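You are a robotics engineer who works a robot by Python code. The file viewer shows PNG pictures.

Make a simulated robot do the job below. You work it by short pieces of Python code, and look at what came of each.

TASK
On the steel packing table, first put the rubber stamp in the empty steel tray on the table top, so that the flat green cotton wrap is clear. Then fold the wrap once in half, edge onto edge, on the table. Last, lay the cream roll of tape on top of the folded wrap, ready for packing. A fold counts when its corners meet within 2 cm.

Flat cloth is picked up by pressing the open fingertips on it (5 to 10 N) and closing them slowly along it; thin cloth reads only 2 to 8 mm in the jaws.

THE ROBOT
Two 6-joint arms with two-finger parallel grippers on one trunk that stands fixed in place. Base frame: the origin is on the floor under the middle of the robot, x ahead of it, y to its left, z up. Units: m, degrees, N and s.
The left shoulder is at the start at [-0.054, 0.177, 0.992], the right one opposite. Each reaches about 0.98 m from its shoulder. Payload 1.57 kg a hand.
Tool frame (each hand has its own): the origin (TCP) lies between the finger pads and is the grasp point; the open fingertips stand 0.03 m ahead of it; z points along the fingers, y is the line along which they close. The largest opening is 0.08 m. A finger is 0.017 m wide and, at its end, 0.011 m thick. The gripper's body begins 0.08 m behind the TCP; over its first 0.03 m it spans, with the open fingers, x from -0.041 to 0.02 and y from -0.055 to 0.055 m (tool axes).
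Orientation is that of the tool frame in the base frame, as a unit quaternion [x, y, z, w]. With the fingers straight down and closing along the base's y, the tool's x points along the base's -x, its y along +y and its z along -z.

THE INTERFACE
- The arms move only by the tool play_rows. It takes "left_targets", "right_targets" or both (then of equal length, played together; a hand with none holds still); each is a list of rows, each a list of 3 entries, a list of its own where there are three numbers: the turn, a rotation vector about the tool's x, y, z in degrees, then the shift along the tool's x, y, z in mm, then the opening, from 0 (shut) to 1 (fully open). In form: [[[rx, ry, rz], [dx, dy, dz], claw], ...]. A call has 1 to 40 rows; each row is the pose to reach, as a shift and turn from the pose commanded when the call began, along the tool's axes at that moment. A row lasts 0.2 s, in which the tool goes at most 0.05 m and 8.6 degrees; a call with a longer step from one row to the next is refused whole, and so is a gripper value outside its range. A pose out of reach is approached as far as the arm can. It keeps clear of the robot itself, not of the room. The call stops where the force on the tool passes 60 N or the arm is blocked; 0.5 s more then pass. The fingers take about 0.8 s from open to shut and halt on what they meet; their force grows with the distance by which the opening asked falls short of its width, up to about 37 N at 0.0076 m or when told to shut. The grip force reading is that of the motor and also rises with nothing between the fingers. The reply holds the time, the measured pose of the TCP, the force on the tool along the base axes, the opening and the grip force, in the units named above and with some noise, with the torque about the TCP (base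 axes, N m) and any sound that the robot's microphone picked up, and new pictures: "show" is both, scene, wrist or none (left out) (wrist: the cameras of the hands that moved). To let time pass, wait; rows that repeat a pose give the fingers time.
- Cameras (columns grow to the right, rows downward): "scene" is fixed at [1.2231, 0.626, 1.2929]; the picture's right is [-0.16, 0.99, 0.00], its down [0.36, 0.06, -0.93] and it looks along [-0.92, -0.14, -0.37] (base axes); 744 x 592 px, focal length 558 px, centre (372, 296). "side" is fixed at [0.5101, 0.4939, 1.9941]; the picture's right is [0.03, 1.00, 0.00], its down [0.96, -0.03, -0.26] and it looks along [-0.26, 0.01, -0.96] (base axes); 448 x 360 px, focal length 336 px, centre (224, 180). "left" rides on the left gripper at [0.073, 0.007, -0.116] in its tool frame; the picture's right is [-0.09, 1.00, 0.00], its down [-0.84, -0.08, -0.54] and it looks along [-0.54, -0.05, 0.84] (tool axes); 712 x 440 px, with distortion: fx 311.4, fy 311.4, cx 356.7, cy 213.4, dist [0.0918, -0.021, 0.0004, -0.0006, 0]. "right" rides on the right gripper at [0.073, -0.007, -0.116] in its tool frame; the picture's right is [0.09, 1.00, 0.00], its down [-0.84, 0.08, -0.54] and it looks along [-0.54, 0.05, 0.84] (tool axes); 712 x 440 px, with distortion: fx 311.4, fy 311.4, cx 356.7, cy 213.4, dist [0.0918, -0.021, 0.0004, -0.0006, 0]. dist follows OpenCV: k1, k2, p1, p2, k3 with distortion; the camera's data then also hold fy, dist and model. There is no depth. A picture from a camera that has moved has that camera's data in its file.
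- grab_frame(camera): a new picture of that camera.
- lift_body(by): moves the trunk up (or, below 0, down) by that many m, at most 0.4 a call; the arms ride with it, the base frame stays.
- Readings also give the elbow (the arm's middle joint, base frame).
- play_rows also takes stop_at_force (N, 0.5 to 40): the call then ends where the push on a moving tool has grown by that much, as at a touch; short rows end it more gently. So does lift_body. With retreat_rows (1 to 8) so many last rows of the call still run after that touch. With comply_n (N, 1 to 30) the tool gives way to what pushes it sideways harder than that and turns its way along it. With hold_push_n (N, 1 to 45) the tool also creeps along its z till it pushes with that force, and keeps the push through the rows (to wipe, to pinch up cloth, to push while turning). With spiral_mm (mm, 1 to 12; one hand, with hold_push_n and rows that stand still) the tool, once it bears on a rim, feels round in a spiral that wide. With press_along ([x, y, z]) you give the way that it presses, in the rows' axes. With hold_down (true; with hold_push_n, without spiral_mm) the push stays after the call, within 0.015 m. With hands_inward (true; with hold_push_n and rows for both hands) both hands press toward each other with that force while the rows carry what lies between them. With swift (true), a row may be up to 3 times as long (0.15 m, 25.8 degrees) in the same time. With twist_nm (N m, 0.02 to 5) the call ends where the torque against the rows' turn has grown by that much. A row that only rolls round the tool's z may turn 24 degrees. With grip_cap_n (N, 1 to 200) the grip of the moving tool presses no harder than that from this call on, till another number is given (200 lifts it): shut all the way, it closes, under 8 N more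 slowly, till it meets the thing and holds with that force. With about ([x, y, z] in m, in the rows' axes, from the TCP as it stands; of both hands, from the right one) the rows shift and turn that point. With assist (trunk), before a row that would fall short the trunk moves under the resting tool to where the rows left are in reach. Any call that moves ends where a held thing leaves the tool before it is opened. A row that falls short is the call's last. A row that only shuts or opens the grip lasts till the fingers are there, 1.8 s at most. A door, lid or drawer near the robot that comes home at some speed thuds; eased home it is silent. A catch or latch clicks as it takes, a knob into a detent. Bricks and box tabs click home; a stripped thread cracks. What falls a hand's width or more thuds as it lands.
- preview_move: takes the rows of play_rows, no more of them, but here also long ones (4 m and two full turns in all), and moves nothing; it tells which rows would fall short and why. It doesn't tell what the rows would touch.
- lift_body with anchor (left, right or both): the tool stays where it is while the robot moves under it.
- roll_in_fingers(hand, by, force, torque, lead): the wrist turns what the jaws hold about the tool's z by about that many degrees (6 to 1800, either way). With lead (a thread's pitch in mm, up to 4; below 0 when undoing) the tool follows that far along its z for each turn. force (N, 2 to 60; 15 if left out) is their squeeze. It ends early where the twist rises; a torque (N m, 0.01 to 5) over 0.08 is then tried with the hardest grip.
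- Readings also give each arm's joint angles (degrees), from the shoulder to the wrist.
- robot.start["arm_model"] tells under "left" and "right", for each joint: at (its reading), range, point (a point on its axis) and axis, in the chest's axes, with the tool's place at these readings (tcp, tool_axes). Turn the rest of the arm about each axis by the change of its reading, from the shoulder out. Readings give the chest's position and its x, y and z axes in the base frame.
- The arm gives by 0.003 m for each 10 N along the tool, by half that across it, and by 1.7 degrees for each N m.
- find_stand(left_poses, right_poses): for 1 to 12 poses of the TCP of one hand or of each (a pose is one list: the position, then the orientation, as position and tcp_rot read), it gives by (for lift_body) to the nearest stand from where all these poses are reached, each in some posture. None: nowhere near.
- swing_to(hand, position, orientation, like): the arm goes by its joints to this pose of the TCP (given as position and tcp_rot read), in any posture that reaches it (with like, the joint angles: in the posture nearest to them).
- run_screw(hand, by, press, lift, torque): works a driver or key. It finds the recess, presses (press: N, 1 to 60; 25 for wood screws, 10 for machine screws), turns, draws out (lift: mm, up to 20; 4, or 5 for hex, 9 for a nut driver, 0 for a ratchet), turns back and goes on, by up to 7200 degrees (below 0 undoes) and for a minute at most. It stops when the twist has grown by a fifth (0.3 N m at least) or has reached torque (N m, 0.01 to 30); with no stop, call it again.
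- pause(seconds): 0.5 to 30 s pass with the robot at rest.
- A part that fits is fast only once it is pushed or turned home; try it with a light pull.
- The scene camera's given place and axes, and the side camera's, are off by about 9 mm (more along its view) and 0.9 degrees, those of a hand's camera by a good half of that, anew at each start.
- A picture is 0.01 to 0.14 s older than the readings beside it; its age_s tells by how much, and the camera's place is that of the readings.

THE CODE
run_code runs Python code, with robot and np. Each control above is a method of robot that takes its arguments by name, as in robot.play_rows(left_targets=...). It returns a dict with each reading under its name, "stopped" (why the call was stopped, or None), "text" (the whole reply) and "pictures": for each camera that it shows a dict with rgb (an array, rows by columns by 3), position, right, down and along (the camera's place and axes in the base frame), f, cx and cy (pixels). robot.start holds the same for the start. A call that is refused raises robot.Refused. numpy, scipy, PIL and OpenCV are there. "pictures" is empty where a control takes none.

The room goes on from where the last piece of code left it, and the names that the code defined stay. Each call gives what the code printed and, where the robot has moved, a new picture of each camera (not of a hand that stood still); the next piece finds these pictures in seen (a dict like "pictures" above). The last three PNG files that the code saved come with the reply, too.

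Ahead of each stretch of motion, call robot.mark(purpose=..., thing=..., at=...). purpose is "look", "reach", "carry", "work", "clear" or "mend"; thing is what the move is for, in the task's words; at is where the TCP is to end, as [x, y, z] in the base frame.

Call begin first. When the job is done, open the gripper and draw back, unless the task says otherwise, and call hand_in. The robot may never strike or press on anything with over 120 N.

Request:
begin()

```text
The code runs in /workdir/runs/start0.
time: 0.0
left_position: [0.0586, 0.5157, 1.15]
left_tcp_rot: [-0.001, 1.0, 0.0, 0.0]
left_contact_force: [-0.3, -0.4, 0.1]
left_torque: [-0.01, 0.01, 0.0]
left_gripper_width: 0.0801
left_finger_force: 0.1
left_joint angles: [80.3, -11.3, 0.0, 80.4, 8.0, 88.6, -80.4]
left_elbow: [-0.0163, 0.1071, 1.3254]
right_position: [0.5404, 0.0993, 1.1072]
right_tcp_rot: [0.0, 1.0, 0.0, 0.0]
right_contact_force: [0.2, -0.2, 0.0]
right_torque: [0.01, 0.01, 0.01]
right_gripper_width: 0.08
right_finger_force: 0.0
right_joint angles: [-27.1, 44.0, 0.0, 57.9, -3.7, 82.7, 27.3]
right_elbow: [0.1923, -0.067, 1.2052]
trunk travel left (down, up): [-0.275, 0.053]
chest position: [-0.0835, -0.0001, 0.9972]
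chest axes: [[0.9899, 0.0, -0.1418], [0.0, 1.0, 0.0], [0.1418, 0.0, 0.9899]]
at 0 s; pictures: scene, right, left, side
```

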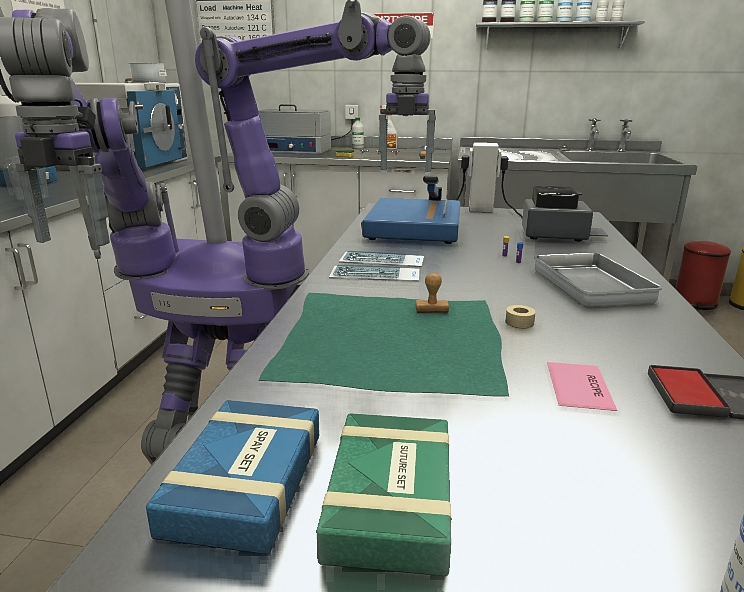

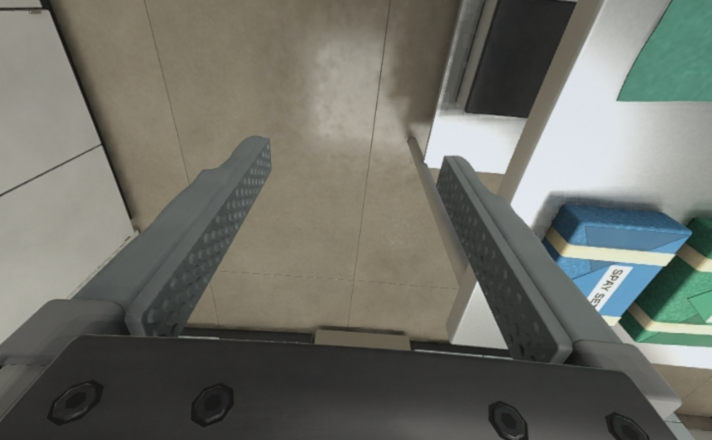

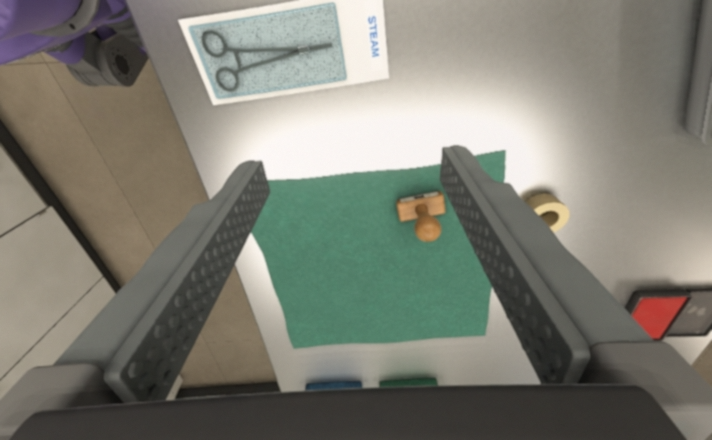

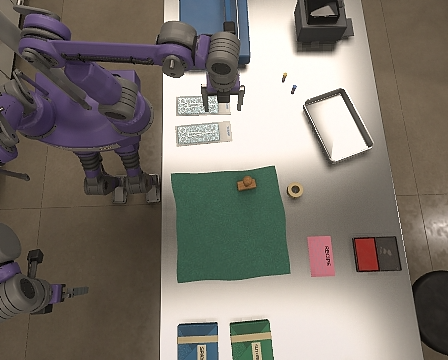

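```python
import numpy as np, cv2, json
from PIL import Image
s=robot.start
print(s.keys())
for k,v in s['pictures'].items():
    print(k,{a:(b if a!='rgb' else b.shape) for a,b in v.items()})
print(json.dumps(s['arm_model'],default=lambda x:np.array(x).tolist()))
P0=s['pictures']
def save(img,name,box=None,sc=3):
    if box: img=img[box[1]:box[3],box[0]:box[2]]
    Image.fromarray(cv2.resize(np.ascontiguousarray(img),None,fx=sc,fy=sc,interpolation=cv2.INTER_CUBIC)).save(name)
save(P0['scene']['rgb'],'a.png',(240,220,680,430),3)
save(P0['side']['rgb'],'b.png',(150,60,410,310),5)
save(P0['left']['rgb'],'c.png',(220,110,600,380),3)
```

```text
dict_keys(['stopped', 'text', 'time', 'left_position', 'left_tcp_rot', 'left_contact_force', 'left_torque', 'left_gripper_width', 'left_finger_force', 'left_joint angles', 'left_elbow', 'right_position', 'right_tcp_rot', 'right_contact_force', 'right_torque', 'right_gripper_width', 'right_finger_force', 'right_joint angles', 'right_elbow', 'trunk travel left (down, up)', 'chest position', 'chest axes', 'pictures', 'arm_model'])
scene {'position': array([1.2231, 0.626 , 1.2929]), 'right': array([-0.1551,  0.9879,  0.    ]), 'down': array([ 0.3607,  0.0566, -0.931 ]), 'along': array([-0.9197, -0.1444, -0.3651]), 'f': 558.3, 'cx': 372.0, 'cy': 296.0, 'age_s': 0.113, 'rgb': (592, 744, 3)}
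right {'position': array([0.4659, 0.0942, 1.2223]), 'right': array([-0.0912,  0.9959, -0.001 ]), 'down': array([0.8368, 0.0772, 0.542 ]), 'along': array([ 0.5398,  0.0486, -0.8404]), 'f': 311.4, 'cx': 356.7, 'cy': 213.4, 'fy': 311.4, 'dist': array([ 0.0918, -0.021 ,  0.0004, -0.0006,  0.    ]), 'model': 'radial', 'age_s': 0.023, 'rgb': (440, 712, 3)}
left {'position': array([-0.0148,  0.5226,  1.265 ]), 'right': array([9.120e-02, 9.959e-01, 5.000e-04]), 'down': array([ 0.8373, -0.077 ,  0.5413]), 'along': array([ 0.5391, -0.0489, -0.8408]), 'f': 311.4, 'cx': 356.7, 'cy': 213.4, 'fy': 311.4, 'dist': array([ 0.0918, -0.021 ,  0.0004, -0.0006,  0.    ]), 'model': 'radial', 'age_s': 0.019, 'rgb': (440, 712, 3)}
side {'position': array([0.5101, 0.4939, 1.9941]), 'right': array([0.0289, 0.9996, 0.    ]), 'down': array([ 0.9642, -0.0279, -0.2637]), 'along': array([-0.2636,  0.0076, -0.9646]), 'f': 336.5, 'cx': 224.0, 'cy': 180.0, 'age_s': 0.091, 'rgb': (360, 448, 3)}
{"left": {"at": [80.26, -11.34, 0.0, 80.42, 8.04, 88.62, -80.35], "range": [[-129.0, 129.0], [-52.0, 84.0], [0.0, 0.0], [28.0, 167.0], [-164.0, 164.0], [-115.0, 115.0], [-172.0, 172.0]], "point": [[0.03, 0.1766, -0.1619], [0.03, 0.1766, 0.0], [0.0266, 0.1566, 0.101], [0.0186, 0.11, 0.3365], [0.0714, 0.4179, 0.3892], [0.0883, 0.5165, 0.3892], [0.0976, 0.5165, 0.3249]], "axis": [[0.0, 0.0, 1.0], [0.0, 0.0, 0.0], [0.0, 0.0, 0.0], [0.0, 0.0, 0.0], [-0.1692, -0.9856, 0.0], [-0.9759, 0.1675, -0.1399], [-0.1419, 0.0, 0.9899]], "slides": [false, false, false, false, false, false, false], "tcp": [0.1196, 0.5165, 0.1714], "tool_axes": [[-0.9899, -0.0001, -0.1419], [-0.0001, 1.0, 0.0], [0.1419, 0.0, -0.9899]]}, "right": {"at": [-27.1, 44.04, 0.0, 57.88, -3.75, 82.73, 27.35], "range": [[-129.0, 129.0], [-52.0, 84.0], [0.0, 0.0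], [28.0, 167.0], [-164.0, 164.0], [-115.0, 115.0], [-172.0, 172.0]], "point": [[0.03, -0.1766, -0.1619], [0.03, -0.1766, 0.0], [0.0937, -0.144, 0.074], [0.2424, -0.0679, 0.2467], [0.4812, 0.0544, 0.4151], [0.5702, 0.0999, 0.4151], [0.5795, 0.0999, 0.3508]], "axis": [[0.0, 0.0, -1.0], [0.0, 0.0, 0.0], [0.0, 0.0, 0.0], [0.0, 0.0, 0.0], [0.8902, 0.4556, 0.0], [-0.4546, 0.8883, -0.0653], [0.1421, 0.0, -0.9899]], "slides": [false, false, false, false, false, false, false], "tcp": [0.6015, 0.0999, 0.1974], "tool_axes": [[-0.9899, 0.0001, -0.1421], [0.0001, 1.0, 0.0], [0.1421, 0.0, -0.9899]]}}
at 0 s; pictures: a.png, b.png, c.png
```

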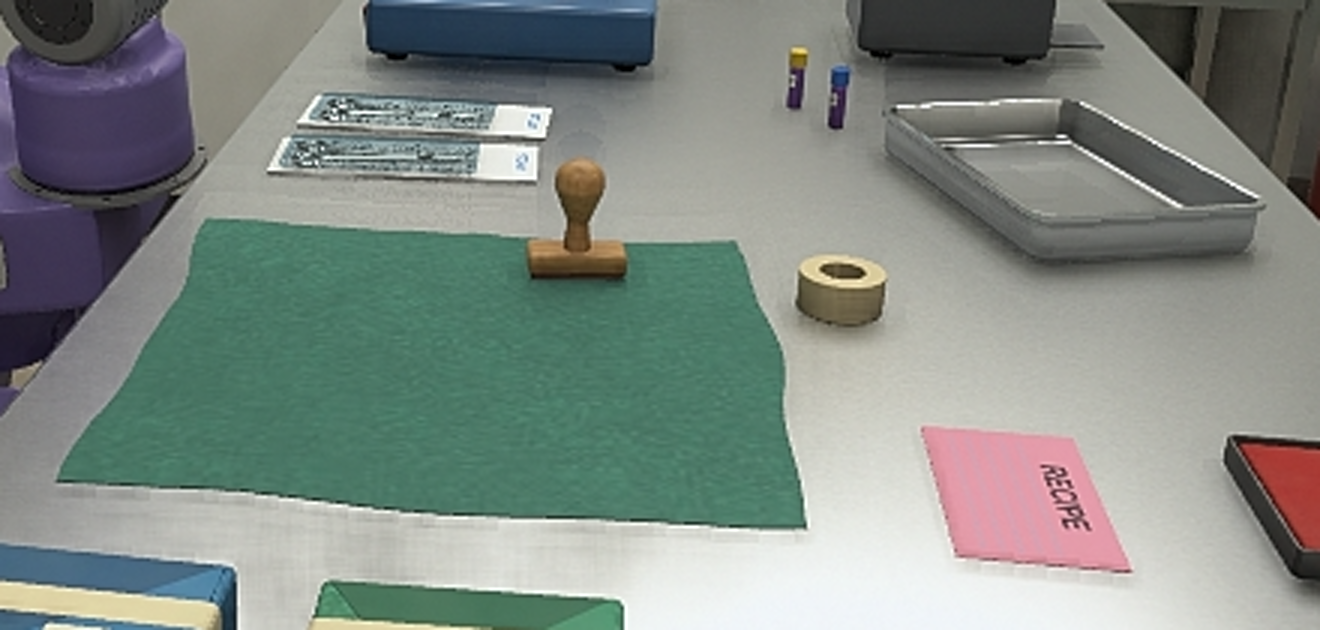

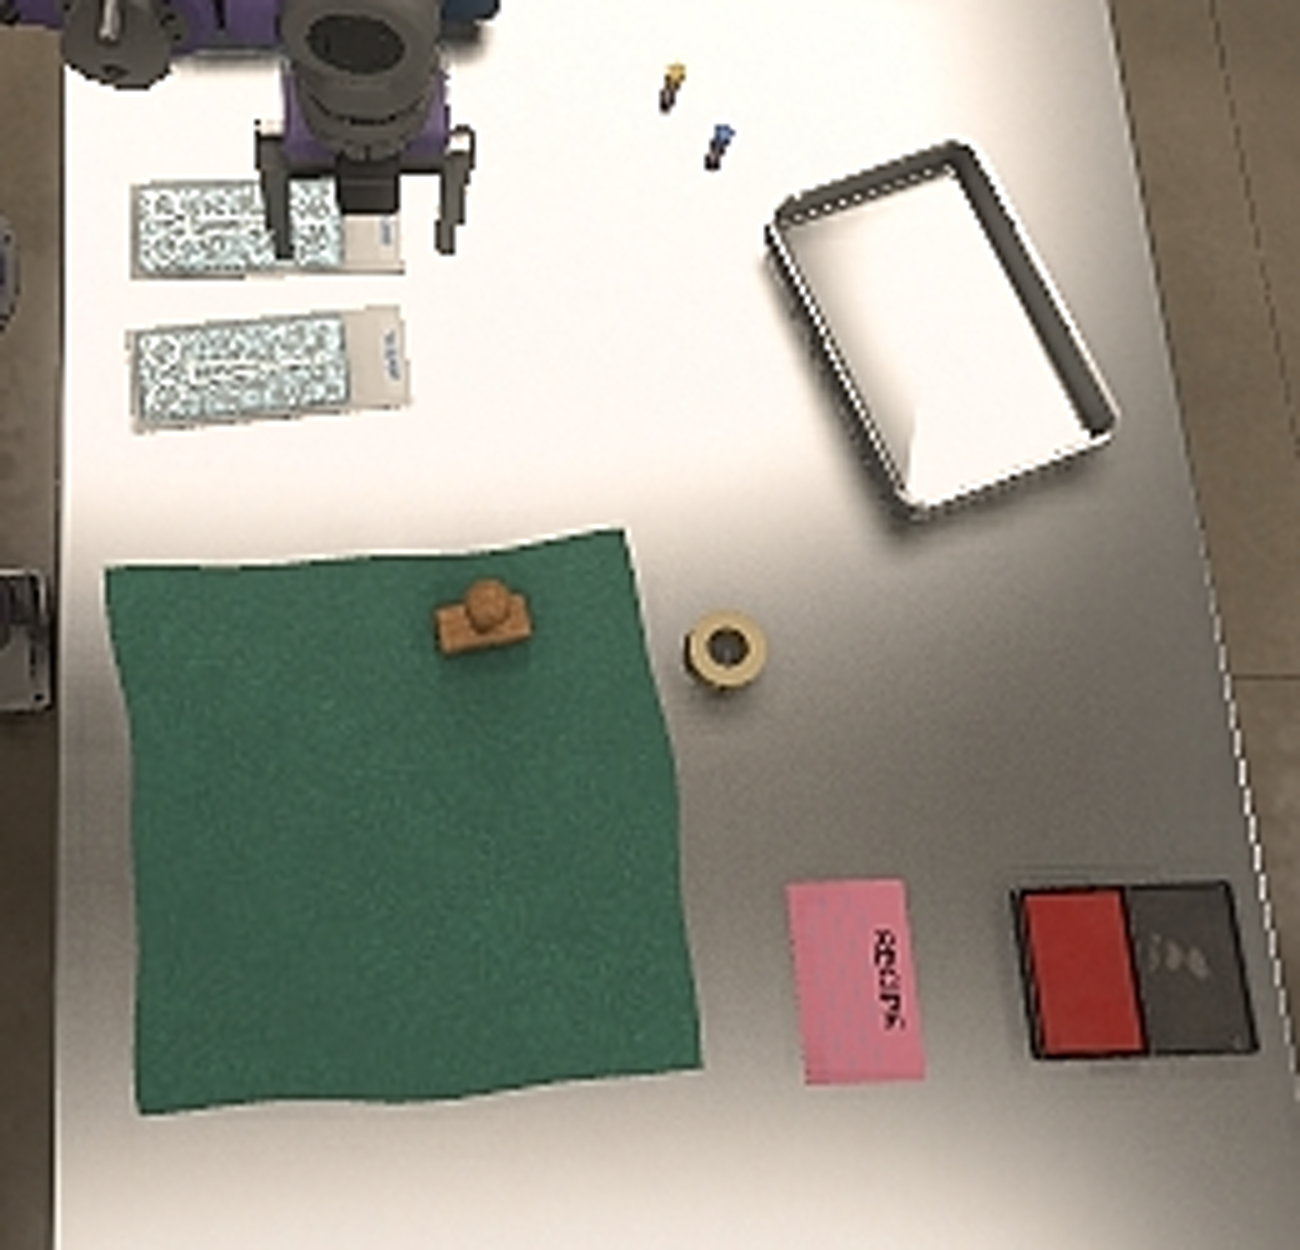

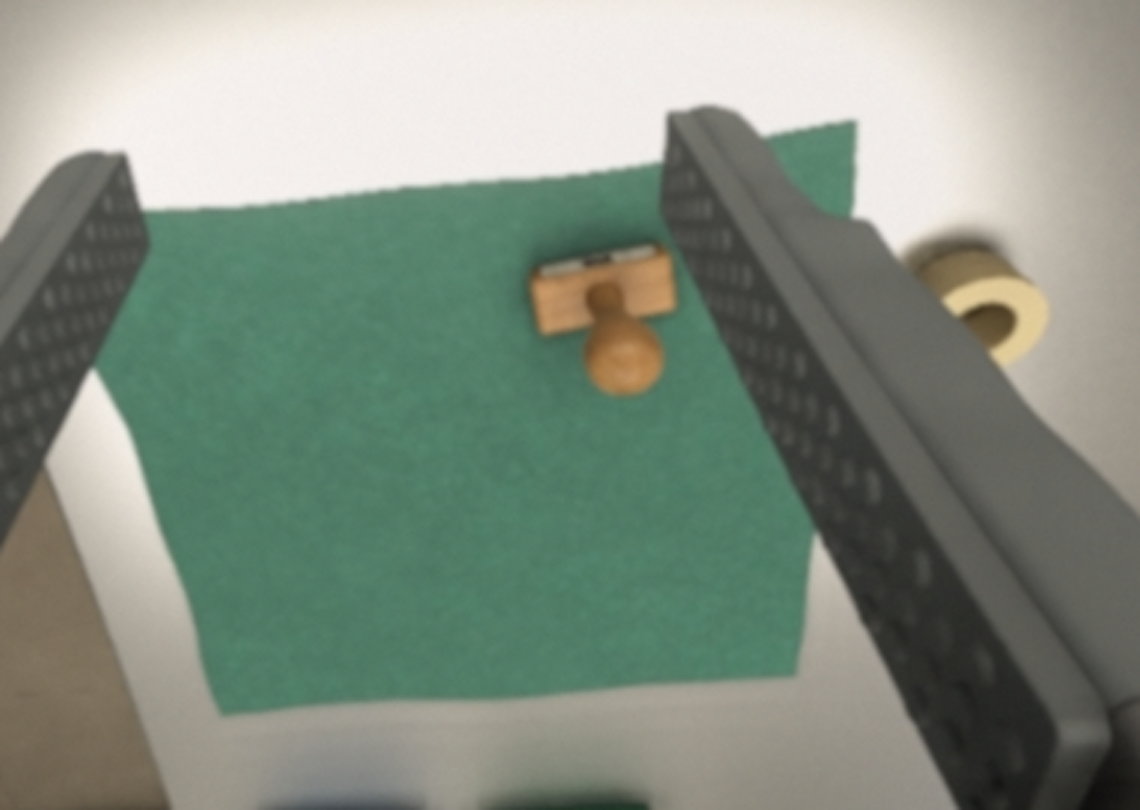

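```python
from scipy.spatial.transform import Rotation as Rot
from scipy.optimize import least_squares
def ray(c,u,v):
    if 'dist' in c:
        K=np.array([[c['f'],0,c['cx']],[0,c['fy'],c['cy']],[0,0,1]])
        x,y=cv2.undistortPoints(np.array([[[u,v]]],float),K,np.array(c['dist'],float))[0,0]
    else:
        x,y=(u-c['cx'])/c['f'],(v-c['cy'])/c['f']
    d=np.array(c['along'])+x*np.array(c['right'])+y*np.array(c['down'])
    return np.array(c['position']),d/np.linalg.norm(d)
def proj(c,p):
    d=np.array(p)-c['position']
    x,y,z=d@c['right'],d@c['down'],d@c['along']
    x/=z;y/=z
    if 'dist' in c:
        k1,k2,p1,p2,k3=c['dist'];r2=x*x+y*y
        k=1+k1*r2+k2*r2*r2
        x,y=x*k+2*p1*x*y+p2*(r2+2*x*x),y*k+p1*(r2+2*y*y)+2*p2*x*y
    return np.array([c['cx']+c['f']*x,c['cy']+c['f']*y])
def onz(c,u,v,z):
    o,d=ray(c,u,v);return o+d*(z-o[2])/d[2]
def tri(obs):
    A=np.zeros((3,3));b=np.zeros(3)
    for c,(u,v) in obs:
        o,d=ray(c,u,v);M=np.eye(3)-np.outer(d,d);A+=M;b+=M@o
    p=np.linalg.solve(A,b)
    return p,[np.round(proj(c,p)-np.array(uv),1) for c,uv in obs]
np.set_printoptions(precision=4,suppress=True)
sc=lambda u,v:(240+u/3,220+v/3)
sd=lambda u,v:(150+u/5,60+v/5)
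lf=lambda u,v:(220+u/3,110+v/3)
obs={'A':{'scene':sc(207,219),'side':sd(105,568)},
'B':{'scene':sc(736,241),'side':sd(624,528),'left':lf(857,120)},
'C':{'scene':sc(806,527),'side':sd(702,1067),'left':lf(797,676)},
'D':{'scene':sc(58,481),'side':sd(139,1114),'left':lf(221,715),'right':(617,100.5)},
'knob':{'scene':sc(580,183),'side':sd(487,601),'left':lf(624,356)},
'tape':{'scene':sc(842,270),'side':sd(728,648),'left':lf(987,325)},
'pouch1':{'scene':sc(537,181),'side':sd(411,406),'left':(388.5,78)},
'pouch2':{'scene':sc(268,174),'side':sd(134,432),'left':(213,105)},
'pouch3':{'scene':sc(283,138),'side':sd(126,331),'left':(178,19)},
'card1':{'scene':sc(922,427),'side':sd(786,884)},
'card2':{'scene':sc(1131,571),'side':sd(925,1079)},
'card3':{'scene':sc(957,556),'side':sd(806,1084)},
'tray1':{'scene':sc(888,107),'side':sd(772,215)},
'tray2':{'scene':sc(1070,99),'side':sd(962,142)},
'tray3':{'scene':sc(1262,203),'side':sd(1118,432)},
'tray4':{'scene':sc(1035,218),'side':sd(915,520)},
}
for k,o in obs.items():
    print(k,*tri([(P0[c],uv) for c,uv in o.items()]))
save(P0['scene']['rgb'],'a.png',(340,0,480,200),5)
save(P0['right']['rgb'],'b.png',(500,0,712,400),3)
save(P0['scene']['rgb'],'c.png',(400,260,560,340),8)
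```

```text
A [0.1751 0.3243 0.8754] [array([-2.2, -0.1]), array([ 1.3, -0.3])]
B [0.1558 0.69   0.8756] [array([ 0.2, -0.8]), array([ 2.5, -0.5]), array([-8.4,  1. ])]
C [0.5227 0.711  0.8801] [array([ 0.7, -2.3]), array([1.8, 0.6]), array([-4.1, -1.9])]
D [0.5334 0.3511 0.8827] [array([ 1.1, -4.7]), array([ 1.3, -1.8]), array([ 1.5, -0.2]), array([-15.8,   7.5])]
knob [0.2253 0.5859 0.9364] [array([-0.3, -1. ]), array([2.3, 0.3]), array([-5.5, -1. ])]
tape [0.2499 0.75   0.8992] [array([ 0.9, -1.7]), array([ 2.6, -0.4]), array([-10. ,  -0.4])]
pouch1 [0.0572 0.546  0.8721] [array([-1.1,  0.6]), array([ 2.7, -1. ]), array([-6.4,  2.9])]
pouch2 [0.0701 0.3426 0.871 ] [array([-2.3,  0.6]), array([ 1.1, -1.2]), array([1.3, 2.1])]
pouch3 [-0.0123  0.3364  0.8703] [array([-1.9,  1.3]), array([ 1.2, -2.2]), array([1.6, 6.2])]
card1 [0.4061 0.7752 0.8723] [array([-2.1,  0.2]), array([1., 0.])]
card2 [0.5324 0.8513 0.8724] [array([-1.6,  0.2]), array([0.6, 0.1])]
card3 [0.5332 0.7749 0.8732] [array([-1.8,  0.2]), array([0.8, 0. ])]
tray1 [-0.0654  0.8045  0.9045] [array([-2.6,  0.4]), array([ 1.7, -0.1])]
tray2 [-0.1222  0.9507  0.9003] [array([-3. ,  0.6]), array([ 2. , -0.1])]
tray3 [0.1063 1.028  0.9015] [array([-2.3,  0.5]), array([1.3, 0. ])]
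tray4 [0.167  0.8751 0.9057] [array([-0.4,  0.1]), array([ 0.2, -0. ])]
at 0 s; pictures: a.png, b.png, c.png
```

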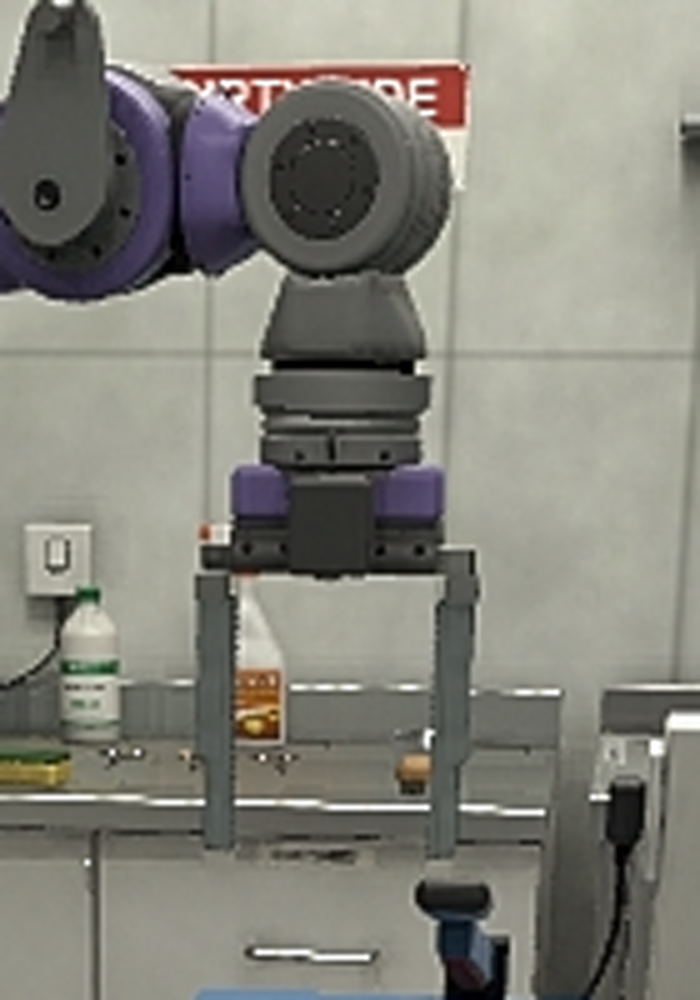

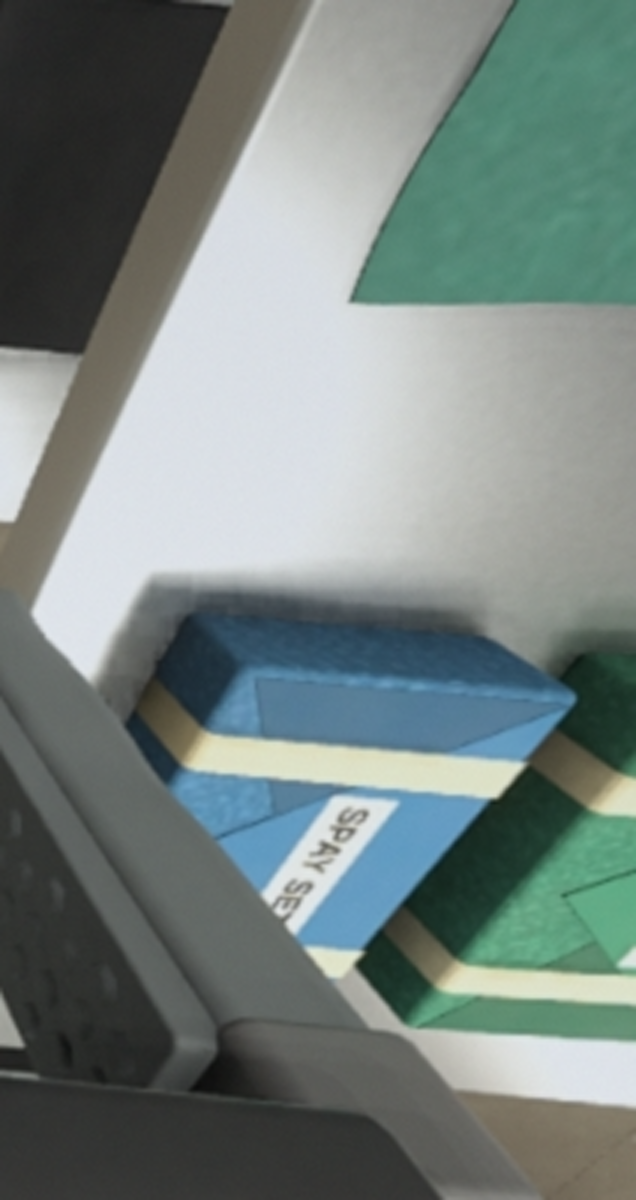

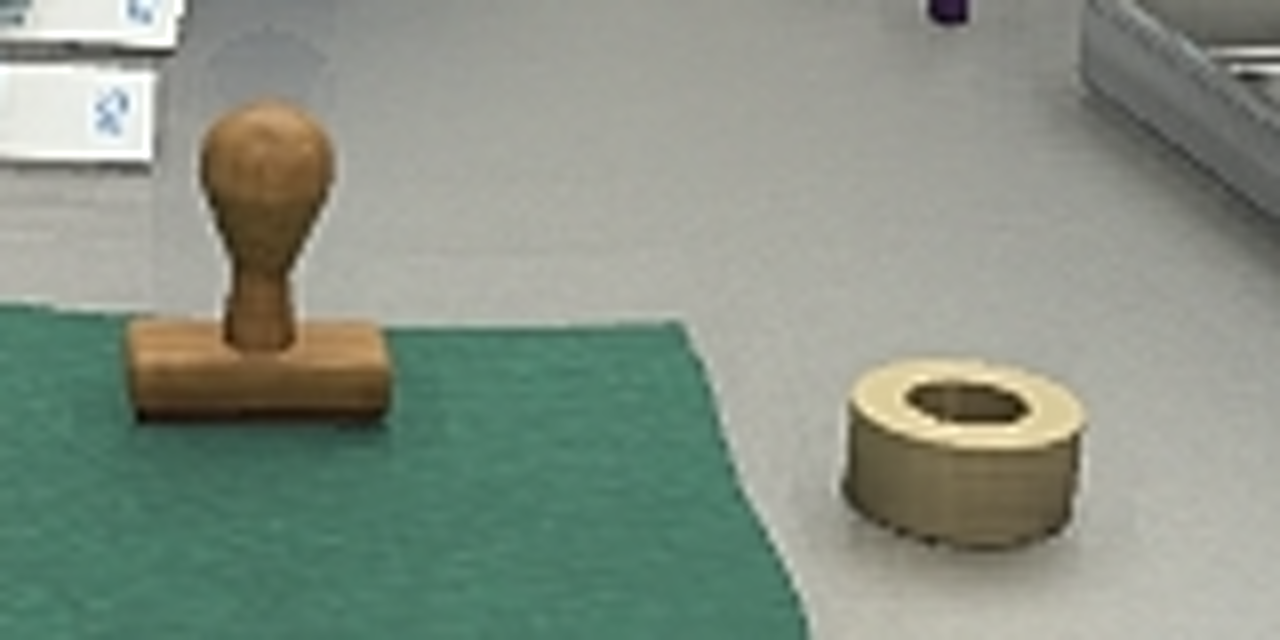

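```python
for c in ['scene','side','left']:
    for dy in (-0.0455,0.0455):
        print(c,'L',proj(P0[c],np.array(s['left_position'])+[0,dy,-0.03]))
for c in ['scene','side','right']:
    for dy in (-0.0455,0.0455):
        print(c,'R',proj(P0[c],np.array(s['right_position'])+[0,dy,-0.03]))
save(P0['scene']['rgb'],'a.png',(0,100,140,280),6)
save(P0['side']['rgb'],'b.png',(0,230,120,340),8)
save(P0['side']['rgb'],'c.png',(180,50,270,130),10)
```

```text
scene L [384.8877 166.6921]
scene L [428.9289 167.7209]
side L [211.1489 108.5806]
side L [242.9539 107.7445]
left L [269.5216 188.5494]
left L [445.3222 174.066 ]
scene R [ 47.0396 240.9523]
scene R [106.2066 243.7254]
side R [ 54.7891 289.1775]
side R [ 89.953  288.1133]
right R [264.7008 175.3097]
right R [439.9716 189.8074]
at 0 s; pictures: a.png, b.png, c.png
```

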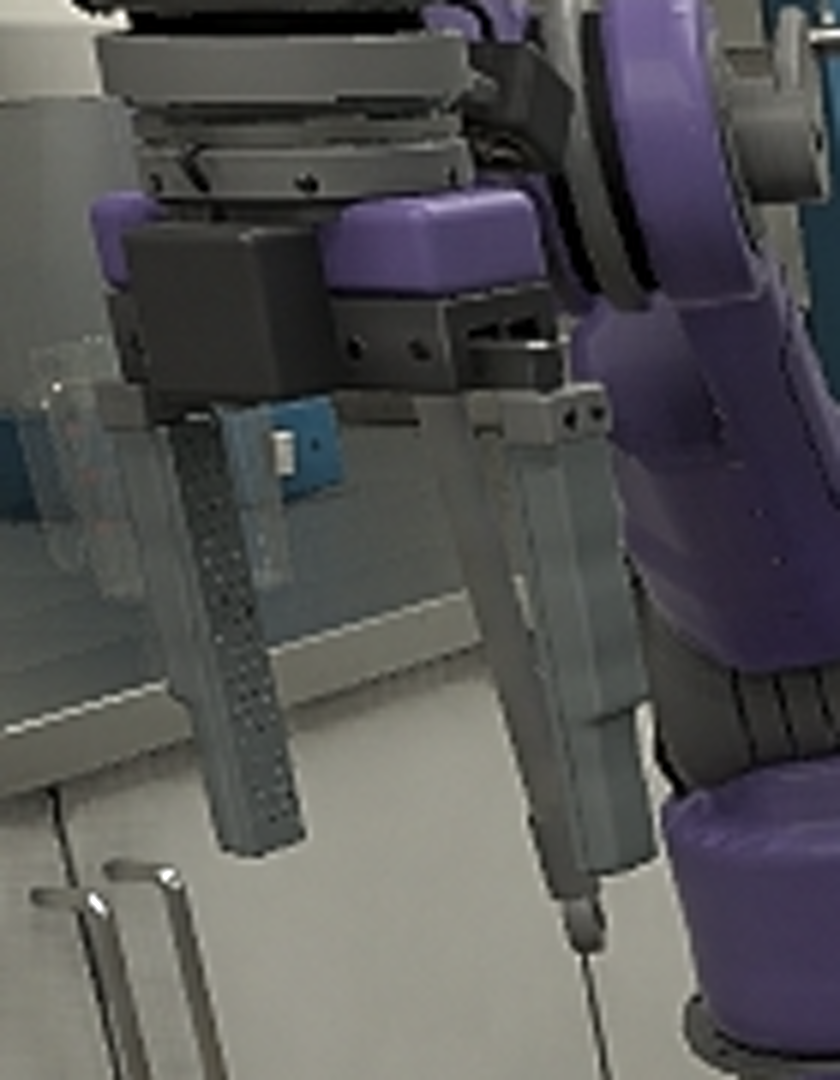

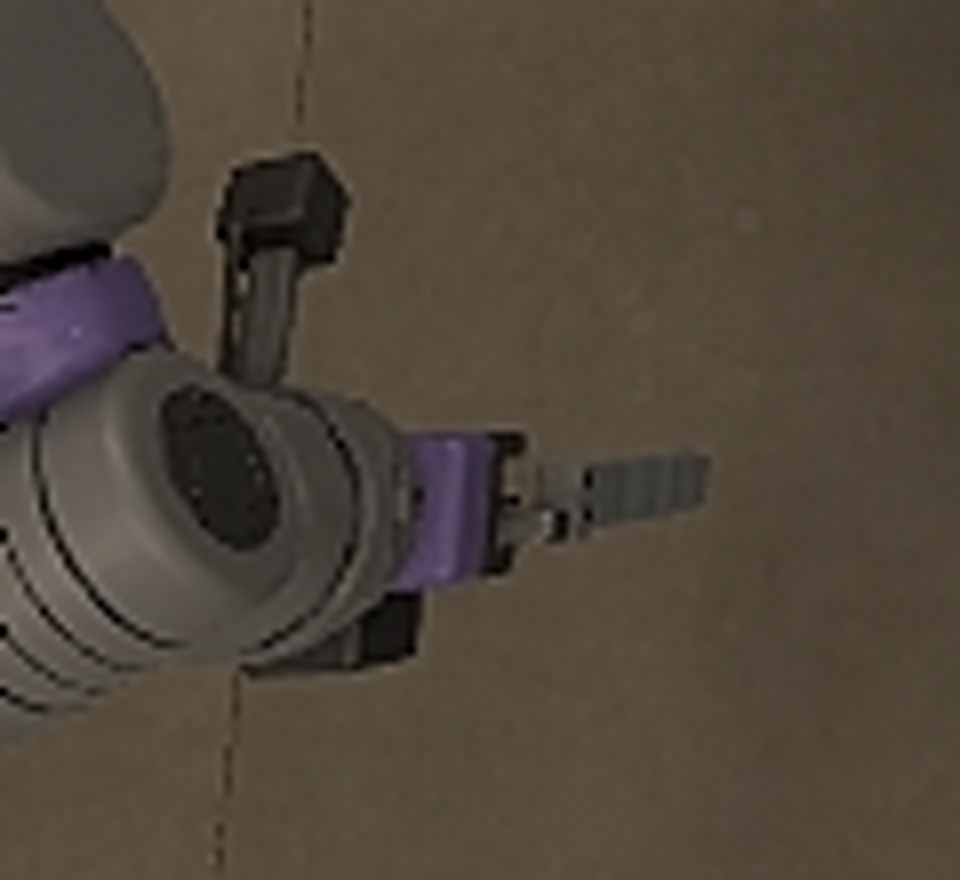

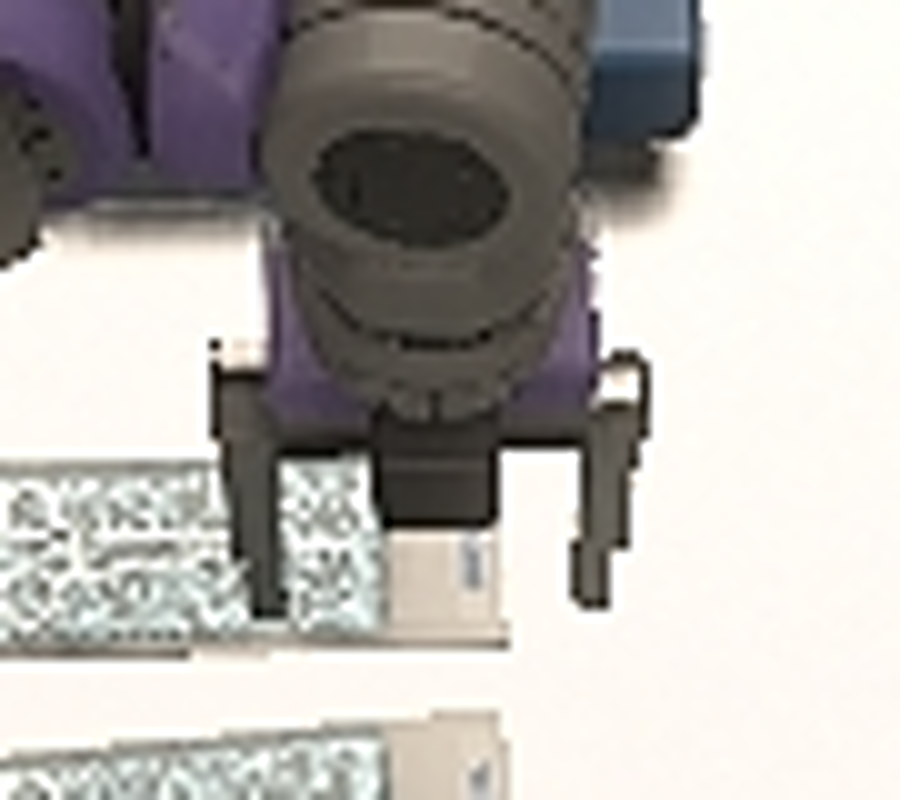

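```python
Lp=np.array(s['left_position']);Rp=np.array(s['right_position'])
known=[('scene',Lp+[.0085,-.0455,-.03],(383.8,170)),('scene',Lp+[.0085,.0455,-.03],(428,171.4)),
('side',Lp+[.0085,-.0455,-.03],(206.8,111.7)),('side',Lp+[.0085,.0455,-.03],(239,110.8)),
('scene',Rp+[0,-.0455,-.03],(43.3,241.3)),('scene',Rp+[0,.0455,-.03],(102.5,244.2)),
('side',Rp+[0,.051,-.03],(88.4,290))]
def corr(c,x):
    c=dict(c);M=np.array([c['right'],c['down'],c['along']]).T
    M2=M@Rot.from_rotvec(x[3:6]).as_matrix()
    c['position']=np.array(c['position'])+M@x[:3]
    c['right'],c['down'],c['along']=M2.T
    return c
cams=['scene','side','left','right']
names=list(obs)
flat=['A','B','C','D','pouch1','pouch2','pouch3','card1','card2','card3']
def res(x):
    cc={c:corr(P0[c],x[6*i:6*i+6]) for i,c in enumerate(cams)}
    r=[]
    for i,c in enumerate(cams):
        k=1 if i<2 else .6
        r+=list(x[6*i:6*i+3]/(np.array([.005,.005,.008])*k))+list(x[6*i+3:6*i+6]/(np.radians(.55)*k))
    zt=x[24]
    for j,n in enumerate(names):
        p=x[25+3*j:28+3*j]
        for c,uv in obs[n].items():
            r+=list((proj(cc[c],p)-uv)/(2. if n.startswith('tray') or n=='knob' else .7))
        if n in flat: r.append((p[2]-zt)/.001)
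    for c,p,uv in known: r+=list((proj(cc[c],p)-uv)/.7)
    return np.array(r)
x0=np.r_[np.zeros(24),.875,np.concatenate([tri([(P0[c],uv) for c,uv in obs[n].items()])[0] for n in names])]
f=least_squares(res,x0,x_scale=.01)
X=f.x;CX={c:X[6*i:6*i+6] for i,c in enumerate(cams)}
print(f.cost,CX,X[24])
cov=np.linalg.inv(f.jac.T@f.jac);print('sd zt',np.sqrt(cov[24,24]))
PT={n:X[25+3*j:28+3*j] for j,n in enumerate(names)}
for j,n in enumerate(names): print(n,PT[n],np.sqrt(np.diag(cov)[25+3*j:28+3*j]),[np.round(proj(corr(P0[c],CX[c]),PT[n])-uv,1) for c,uv in obs[n].items()])
for a,b in ['AB','BC','CD','DA','AC','BD']: print(a,b,np.linalg.norm(PT[a]-PT[b]))
```

```text
16.929760699171712 {'scene': array([ 0.0033, -0.0013,  0.0038,  0.0039,  0.0005, -0.0075]), 'side': array([0.003 , 0.0024, 0.0013, 0.005 , 0.0075, 0.0066]), 'left': array([ 0.0008,  0.0014,  0.0159, -0.0023,  0.0014, -0.0052]), 'right': array([-0.0029,  0.002 ,  0.0075, -0.0036, -0.0063,  0.0007])} 0.8812692993471632
sd zt 0.0012890505712647422
A [0.1739 0.3333 0.8811] [0.0027 0.0016 0.0015] [array([-0. , -0.3]), array([0.1, 0.1])]
B [0.1571 0.692  0.8816] [0.002  0.0014 0.0015] [array([-0.1,  0.4]), array([-0.2, -0.1]), array([ 0.1, -0. ])]
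C [0.5189 0.7139 0.8817] [0.002  0.0016 0.0015] [array([0.1, 0.1]), array([-0.1, -0. ]), array([-0.1, -0.2])]
D [0.5332 0.3549 0.8805] [0.0017 0.0013 0.0013] [array([ 0. , -0.6]), array([-0.4, -0.3]), array([0.5, 0.2]), array([-0.1,  0.1])]
knob [0.2247 0.5896 0.9414] [0.0033 0.0022 0.0033] [array([ 0.1, -0.3]), array([0.1, 0.5]), array([-0.1, -0.2])]
tape [0.2489 0.752  0.9038] [0.002  0.0014 0.0017] [array([ 0.6, -0.1]), array([ 0.1, -0.6]), array([-0.4,  0.1])]
pouch1 [0.0613 0.5511 0.8816] [0.002  0.0012 0.0015] [array([-0.3,  0.4]), array([ 0.7, -0.1]), array([-0.1, -0.1])]
pouch2 [0.0743 0.3521 0.8811] [0.002  0.0013 0.0015] [array([-0.5, -0.5]), array([-0.2,  0.1]), array([ 0.3, -0.1])]
pouch3 [-0.0058  0.3471  0.8813] [0.0022 0.0015 0.0015] [array([0.2, 0.3]), array([-0. , -0.6]), array([-0.1,  0.1])]
card1 [0.4058 0.7804 0.8812] [0.0025 0.0017 0.0015] [array([-0.1, -0. ]), array([0.2, 0. ])]
card2 [0.5315 0.8551 0.8813] [0.0024 0.0019 0.0016] [array([0.1, 0. ]), array([-0.2, -0. ])]
card3 [0.5318 0.7798 0.8813] [0.0023 0.0018 0.0015] [array([-0.,  0.]), array([ 0.1, -0. ])]
tray1 [-0.0608  0.8105  0.9165] [0.0101 0.0044 0.0065] [array([-0.1,  0. ]), array([ 0.2, -0. ])]
tray2 [-0.1152  0.9553  0.9145] [0.0107 0.0051 0.0067] [array([-0.3,  0.1]), array([0.5, 0. ])]
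tray3 [0.111  1.0305 0.9149] [0.0089 0.0049 0.0058] [array([ 0.1, -0. ]), array([-0.1, -0. ])]
tray4 [0.1696 0.8779 0.9164] [0.0084 0.0041 0.0056] [array([ 0.8, -0.2]), array([-1.6, -0. ])]
A B 0.3591025581861526
B C 0.3624411979133749
C D 0.35928105465728094
D A 0.35988234302841005
A C 0.5136676814675482
B D 0.5050297799779507
at 0 s; pictures: none, as the robot has not moved
```

```python
ZT=0.881
R0=Rot.from_quat([0,1,0,0])
def ori(yaw=0,tilt=0,tdir=None):
    # yaw about base z from the start orientation; fingers lean by tilt toward azimuth tdir
    if tdir is None: tdir=yaw
    a=np.radians(tdir);ax=np.array([np.sin(a),-np.cos(a),0])
    return Rot.from_rotvec(ax*np.radians(tilt))*Rot.from_euler('z',yaw,degrees=True)*R0
def pose(p,R): return [float(v) for v in list(p)+list(R.as_quat())]
print(ori(0,20).as_matrix())
def fs(L=None,Rr=None):
    kw={}
    if L: kw['left_poses']=L
    if Rr: kw['right_poses']=Rr
    try:
        r=robot.find_stand(**kw);return r['text']
    except robot.Refused as e: return 'ref '+str(e)
for t in (0,10,20):
    print('tray',t,fs([pose([.026,.918,.94],ori(80,t)),pose([.026,.918,1.02],ori(80,t))]))
for t in (0,10,20):
    print('far',t,fs([pose([.505,.69,.911],ori(0,t))],[pose([.52,.375,.911],ori(0,t))]))
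print('near',fs([pose([.17,.67,.911],ori(0,0))],[pose([.185,.355,.911],ori(0,0))]))
```

```text
[[-0.9397  0.      0.342 ]
 [ 0.      1.      0.    ]
 [-0.342   0.     -0.9397]]
tray 0 by: None
tray 10 by: None
tray 20 by: 0.0
far 0 by: None
far 10 by: None
far 20 by: None
near by: 0.0
at 0 s; pictures: scene, side
```

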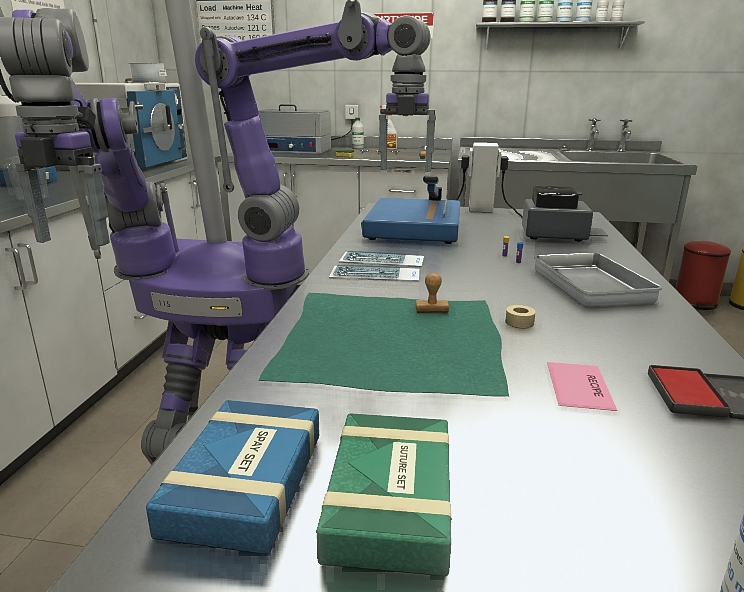

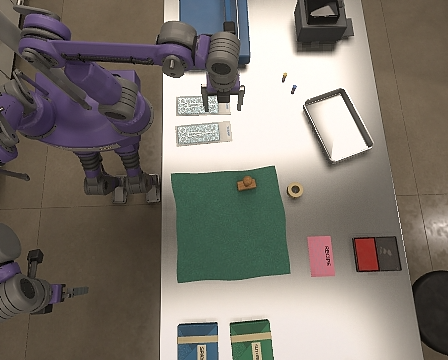

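```python
for t,td in [(15,42),(20,42),(25,42),(30,42),(25,0),(30,0),(35,0),(40,0)]:
    print('far',t,td,'L',fs([pose([.505,.69,.911],ori(td,t,td))]),'R',fs(None,[pose([.52,.375,.911],ori(td,t,td))]))
CMD={'left':(np.array(s['left_position']),Rot.from_quat(s['left_tcp_rot'])),'right':(np.array(s['right_position']),Rot.from_quat(s['right_tcp_rot']))}
def row(h,p,R,g,base=None):
    p0,Rr=base or CMD[h]
    return [(Rr.inv()*R).as_rotvec(degrees=True).tolist(),(Rr.inv().apply(np.array(p)-p0)*1000).tolist(),float(g)]
print(robot.preview_move(left_targets=[row('left',[.505,.69,.911],ori(0,0),1)],right_targets=[row('right',[.52,.375,.911],ori(0,0),1)])['text'])
print(robot.preview_move(left_targets=[row('left',[.17,.67,.911],ori(0,0),1)],right_targets=[row('right',[.185,.355,.911],ori(0,0),1)])['text'])
```

```text
far 15 42 L by: 0.0 R by: None
far 20 42 L by: 0.0 R by: None
far 25 42 L by: 0.0 R by: 0.0
far 30 42 L by: 0.0 R by: 0.0
far 25 0 L by: 0.0 R by: None
far 30 0 L by: 0.0 R by: None
far 35 0 L by: 0.0 R by: 0.0
far 40 0 L by: 0.0 R by: 0.0
left hand would fall short: row 1 (row 1: the arm is stretched; short by 0.021 m and 0.0 degrees; the last pose is in reach with the trunk moved by 0.05 m; with assist the robot looks for a place from which the rows are in reach)
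right hand would fall short: row 1 (row 1: the arm is stretched; short by 0.175 m and 0.0 degrees; no clear posture reaches the last pose from here; it does with the tool turned by [21.0, -21.0, 0.0] degrees about the base axes; with assist the robot looks for a place from which the rows are in reach)
every row is in reach
at 0 s; pictures: scene, side
```

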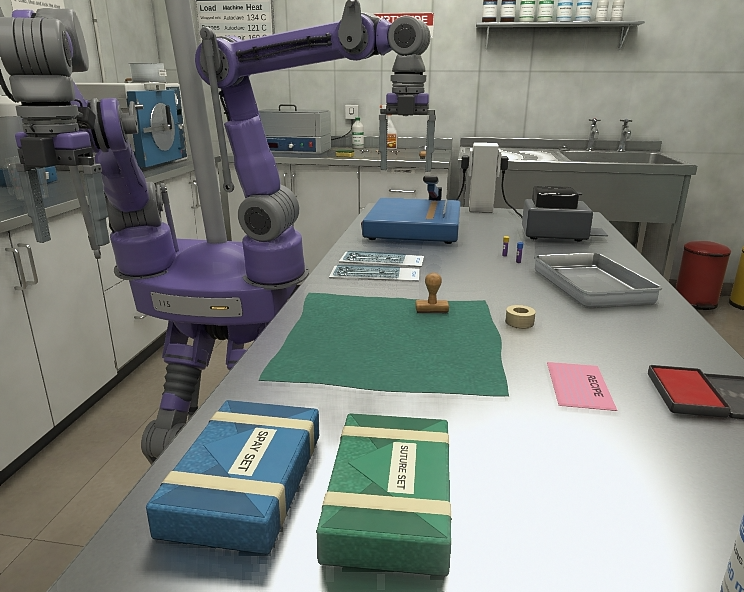

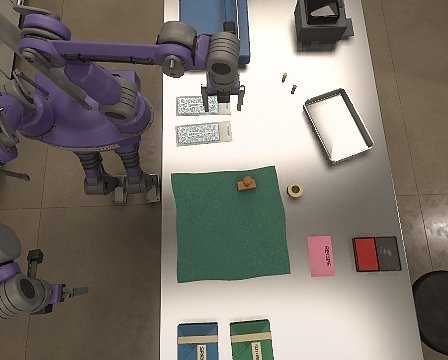

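```python
from scipy.spatial.transform import Slerp
GR={'left':1.,'right':1.}
LAST=dict(s)
def dense(h,wps,blend=.35):
    pts=[(CMD[h][0],CMD[h][1],GR[h])]+[(np.array(p,float),R,g) for p,R,g in wps]
    n=len(pts)-1;M=200
    t=np.linspace(0,n,n*M+1)
    Pp=np.array([np.interp(t,range(n+1),[q[0][i] for q in pts]) for i in range(3)]).T
    G=np.interp(t,range(n+1),[q[2] for q in pts])
    Q=Slerp(range(n+1),Rot.concatenate([q[1] for q in pts]))(t).as_quat()
    for i in range(1,len(Q)):
        if Q[i]@Q[i-1]<0: Q[i]*=-1
    A=np.c_[Pp,Q,G]
    w=int(M*blend)
    if w and n>1:
        Ap=np.r_[2*A[0]-A[w:0:-1],A,2*A[-1]-A[-2:-w-2:-1]]
        k=np.ones(2*w+1)/(2*w+1)
        A=np.array([np.convolve(Ap[:,j],k,'valid') for j in range(8)]).T
    return A
def plan(wp,v=.04,w=7.,blend=.35,ease=2.,hold=0):
    D={h:dense(h,x,blend) for h,x in wp.items()}
    c=0
    for A in D.values():
        R=Rot.from_quat(A[:,3:7])
        c=np.maximum(c,np.maximum(np.linalg.norm(np.diff(A[:,:3],axis=0),axis=1)/v,np.degrees((R[:-1].inv()*R[1:]).magnitude())/w))
    S=np.r_[0,np.cumsum(c+1e-7)]
    N=max(1,int(np.ceil(S[-1]+ease)))
    sp=np.minimum(1,np.minimum((np.arange(N)+1)/(ease+1),(N-np.arange(N))/(ease+1)))
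    u=np.cumsum(sp)/sp.sum()*S[-1]
    out={}
    for h,A in D.items():
        B=np.array([np.interp(u,S,A[:,j]) for j in range(8)]).T
        out[h]=[(b[:3],Rot.from_quat(b[3:7]),float(np.clip(b[7],0,1))) for b in B]
        out[h]+=[out[h][-1]]*hold
    return out
def rows(pl): return {h+'_targets':[row(h,*q) for q in L] for h,L in pl.items()}
def status(r,hs=('left','right')):
    print('t',r.get('time'),'stopped',r['stopped'])
    for h in hs:
        if h+'_position' not in r: continue
        dr=(CMD[h][1].inv()*Rot.from_quat(r[h+'_tcp_rot'])).as_rotvec(degrees=True)
        print(h,np.array(r[h+'_position']),'cmd',CMD[h][0],'dR',np.round(dr,1),'F',r[h+'_contact_force'],'w',r[h+'_gripper_width'],'gf',r[h+'_finger_force'],'j',r[h+'_joint angles'])
def play(pl,verbose=False,**kw):
    global LAST
    r=robot.play_rows(**rows(pl),**kw);LAST=r
    for h,L in pl.items():
        if r['stopped'] or 'hold_push_n' in kw:
            CMD[h]=(np.array(r[h+'_position']),Rot.from_quat(r[h+'_tcp_rot']))
        else: CMD[h]=(L[-1][0],L[-1][1])
        GR[h]=L[-1][2]
    if verbose or r['stopped']: print(r['text'])
    status(r,tuple(pl))
    return r
def prev(pl):
    t=robot.preview_move(**rows(pl))['text'];print(len(list(pl.values())[0]),'rows:',t);return t
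def mark(p,t,at): robot.mark(purpose=p,thing=t,at=[float(x) for x in at])
Rs=ori(60,20);knob=PT['knob'].copy()
pre=knob-Rs.apply([0,0,.075])
pl=plan({'left':[(pre,Rs,.8)]})
t=prev(pl)
if 'every row' in t:
    mark('reach','rubber stamp',knob)
    r=play(pl,verbose=True)
```

```text
11 rows: every row is in reach
time: 3.0
left_position: [0.2134, 0.5678, 1.0105]
left_tcp_rot: [-0.492, 0.853, 0.088, 0.152]
left_contact_force: [1.1, 0.6, -0.7]
left_torque: [0.01, 0.0, 0.01]
left_gripper_width: 0.064
left_finger_force: 0.1
left_joint angles: [59.2, -4.3, 0.0, 105.9, 7.0, 65.7, 0.5]
left_elbow: [-0.0168, 0.1505, 1.3343]
right_position: [0.5405, 0.0993, 1.1072]
right_tcp_rot: [0.0, 1.0, 0.0, 0.0]
right_contact_force: [-0.1, 0.0, 0.0]
right_torque: [-0.01, 0.0, 0.0]
right_gripper_width: 0.08
right_finger_force: 0.1
right_joint angles: [-27.1, 44.0, 0.0, 57.9, -3.7, 82.7, 27.3]
right_elbow: [0.1923, -0.067, 1.2052]
left joints allow a turn about the tool's z of: [170.0, -170.0]
trunk travel left (down, up): [-0.275, 0.053]
chest position: [-0.0835, -0.0001, 0.9972]
chest axes: [[0.9899, 0.0, -0.1419], [0.0, 1.0, 0.0], [0.1419, 0.0, 0.9899]]
t 3.0 stopped None
left [0.2134 0.5678 1.0105] cmd [0.2119 0.5674 1.0119] dR [-0.  -0.2  0.1] F [1.1, 0.6, -0.7] w 0.064 gf 0.1 j [59.2, -4.3, 0.0, 105.9, 7.0, 65.7, 0.5]
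at 3 s; pictures: scene, left, side
```

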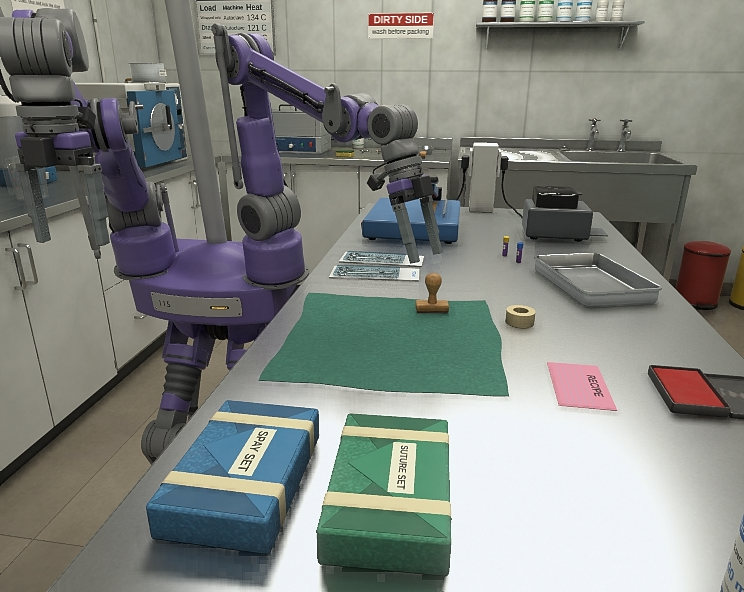

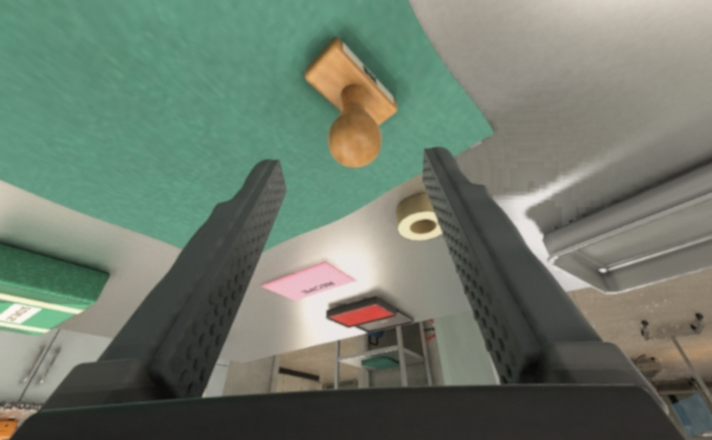

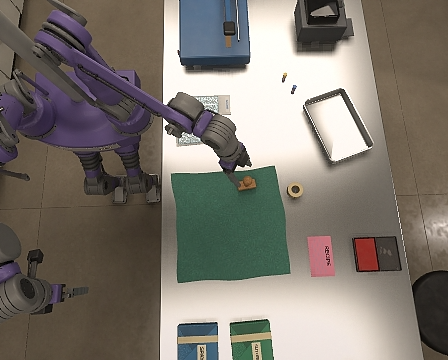

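```python
P1=dict(seen)
save(P1['left']['rgb'],'a.png',(280,0,520,250),5)
save(P1['left']['rgb'],'b.png',(240,220,440,340),6)
save(P1['scene']['rgb'],'c.png',(380,200,470,320),8)
cl=corr(P1['left'],CX['left'])
for n in ['knob','tape','B','card1','card2','card3','tray4']: print(n,proj(cl,PT[n]),proj(P1['left'],PT[n]))
```

```text
knob [357.1788 139.5161] [358.4284 148.3744]
tape [426.2817 226.4273] [424.2508 227.4385]
B [495.9816 131.5687] [488.5131 138.1323]
card1 [326.7297 261.5897] [329.0274 261.6818]
card2 [296.6903 300.4359] [299.7611 299.699 ]
card3 [261.9745 286.0535] [266.355  285.7408]
tray4 [540.2585 262.1529] [533.8405 261.0482]
at 3 s; pictures: a.png, b.png, c.png
```

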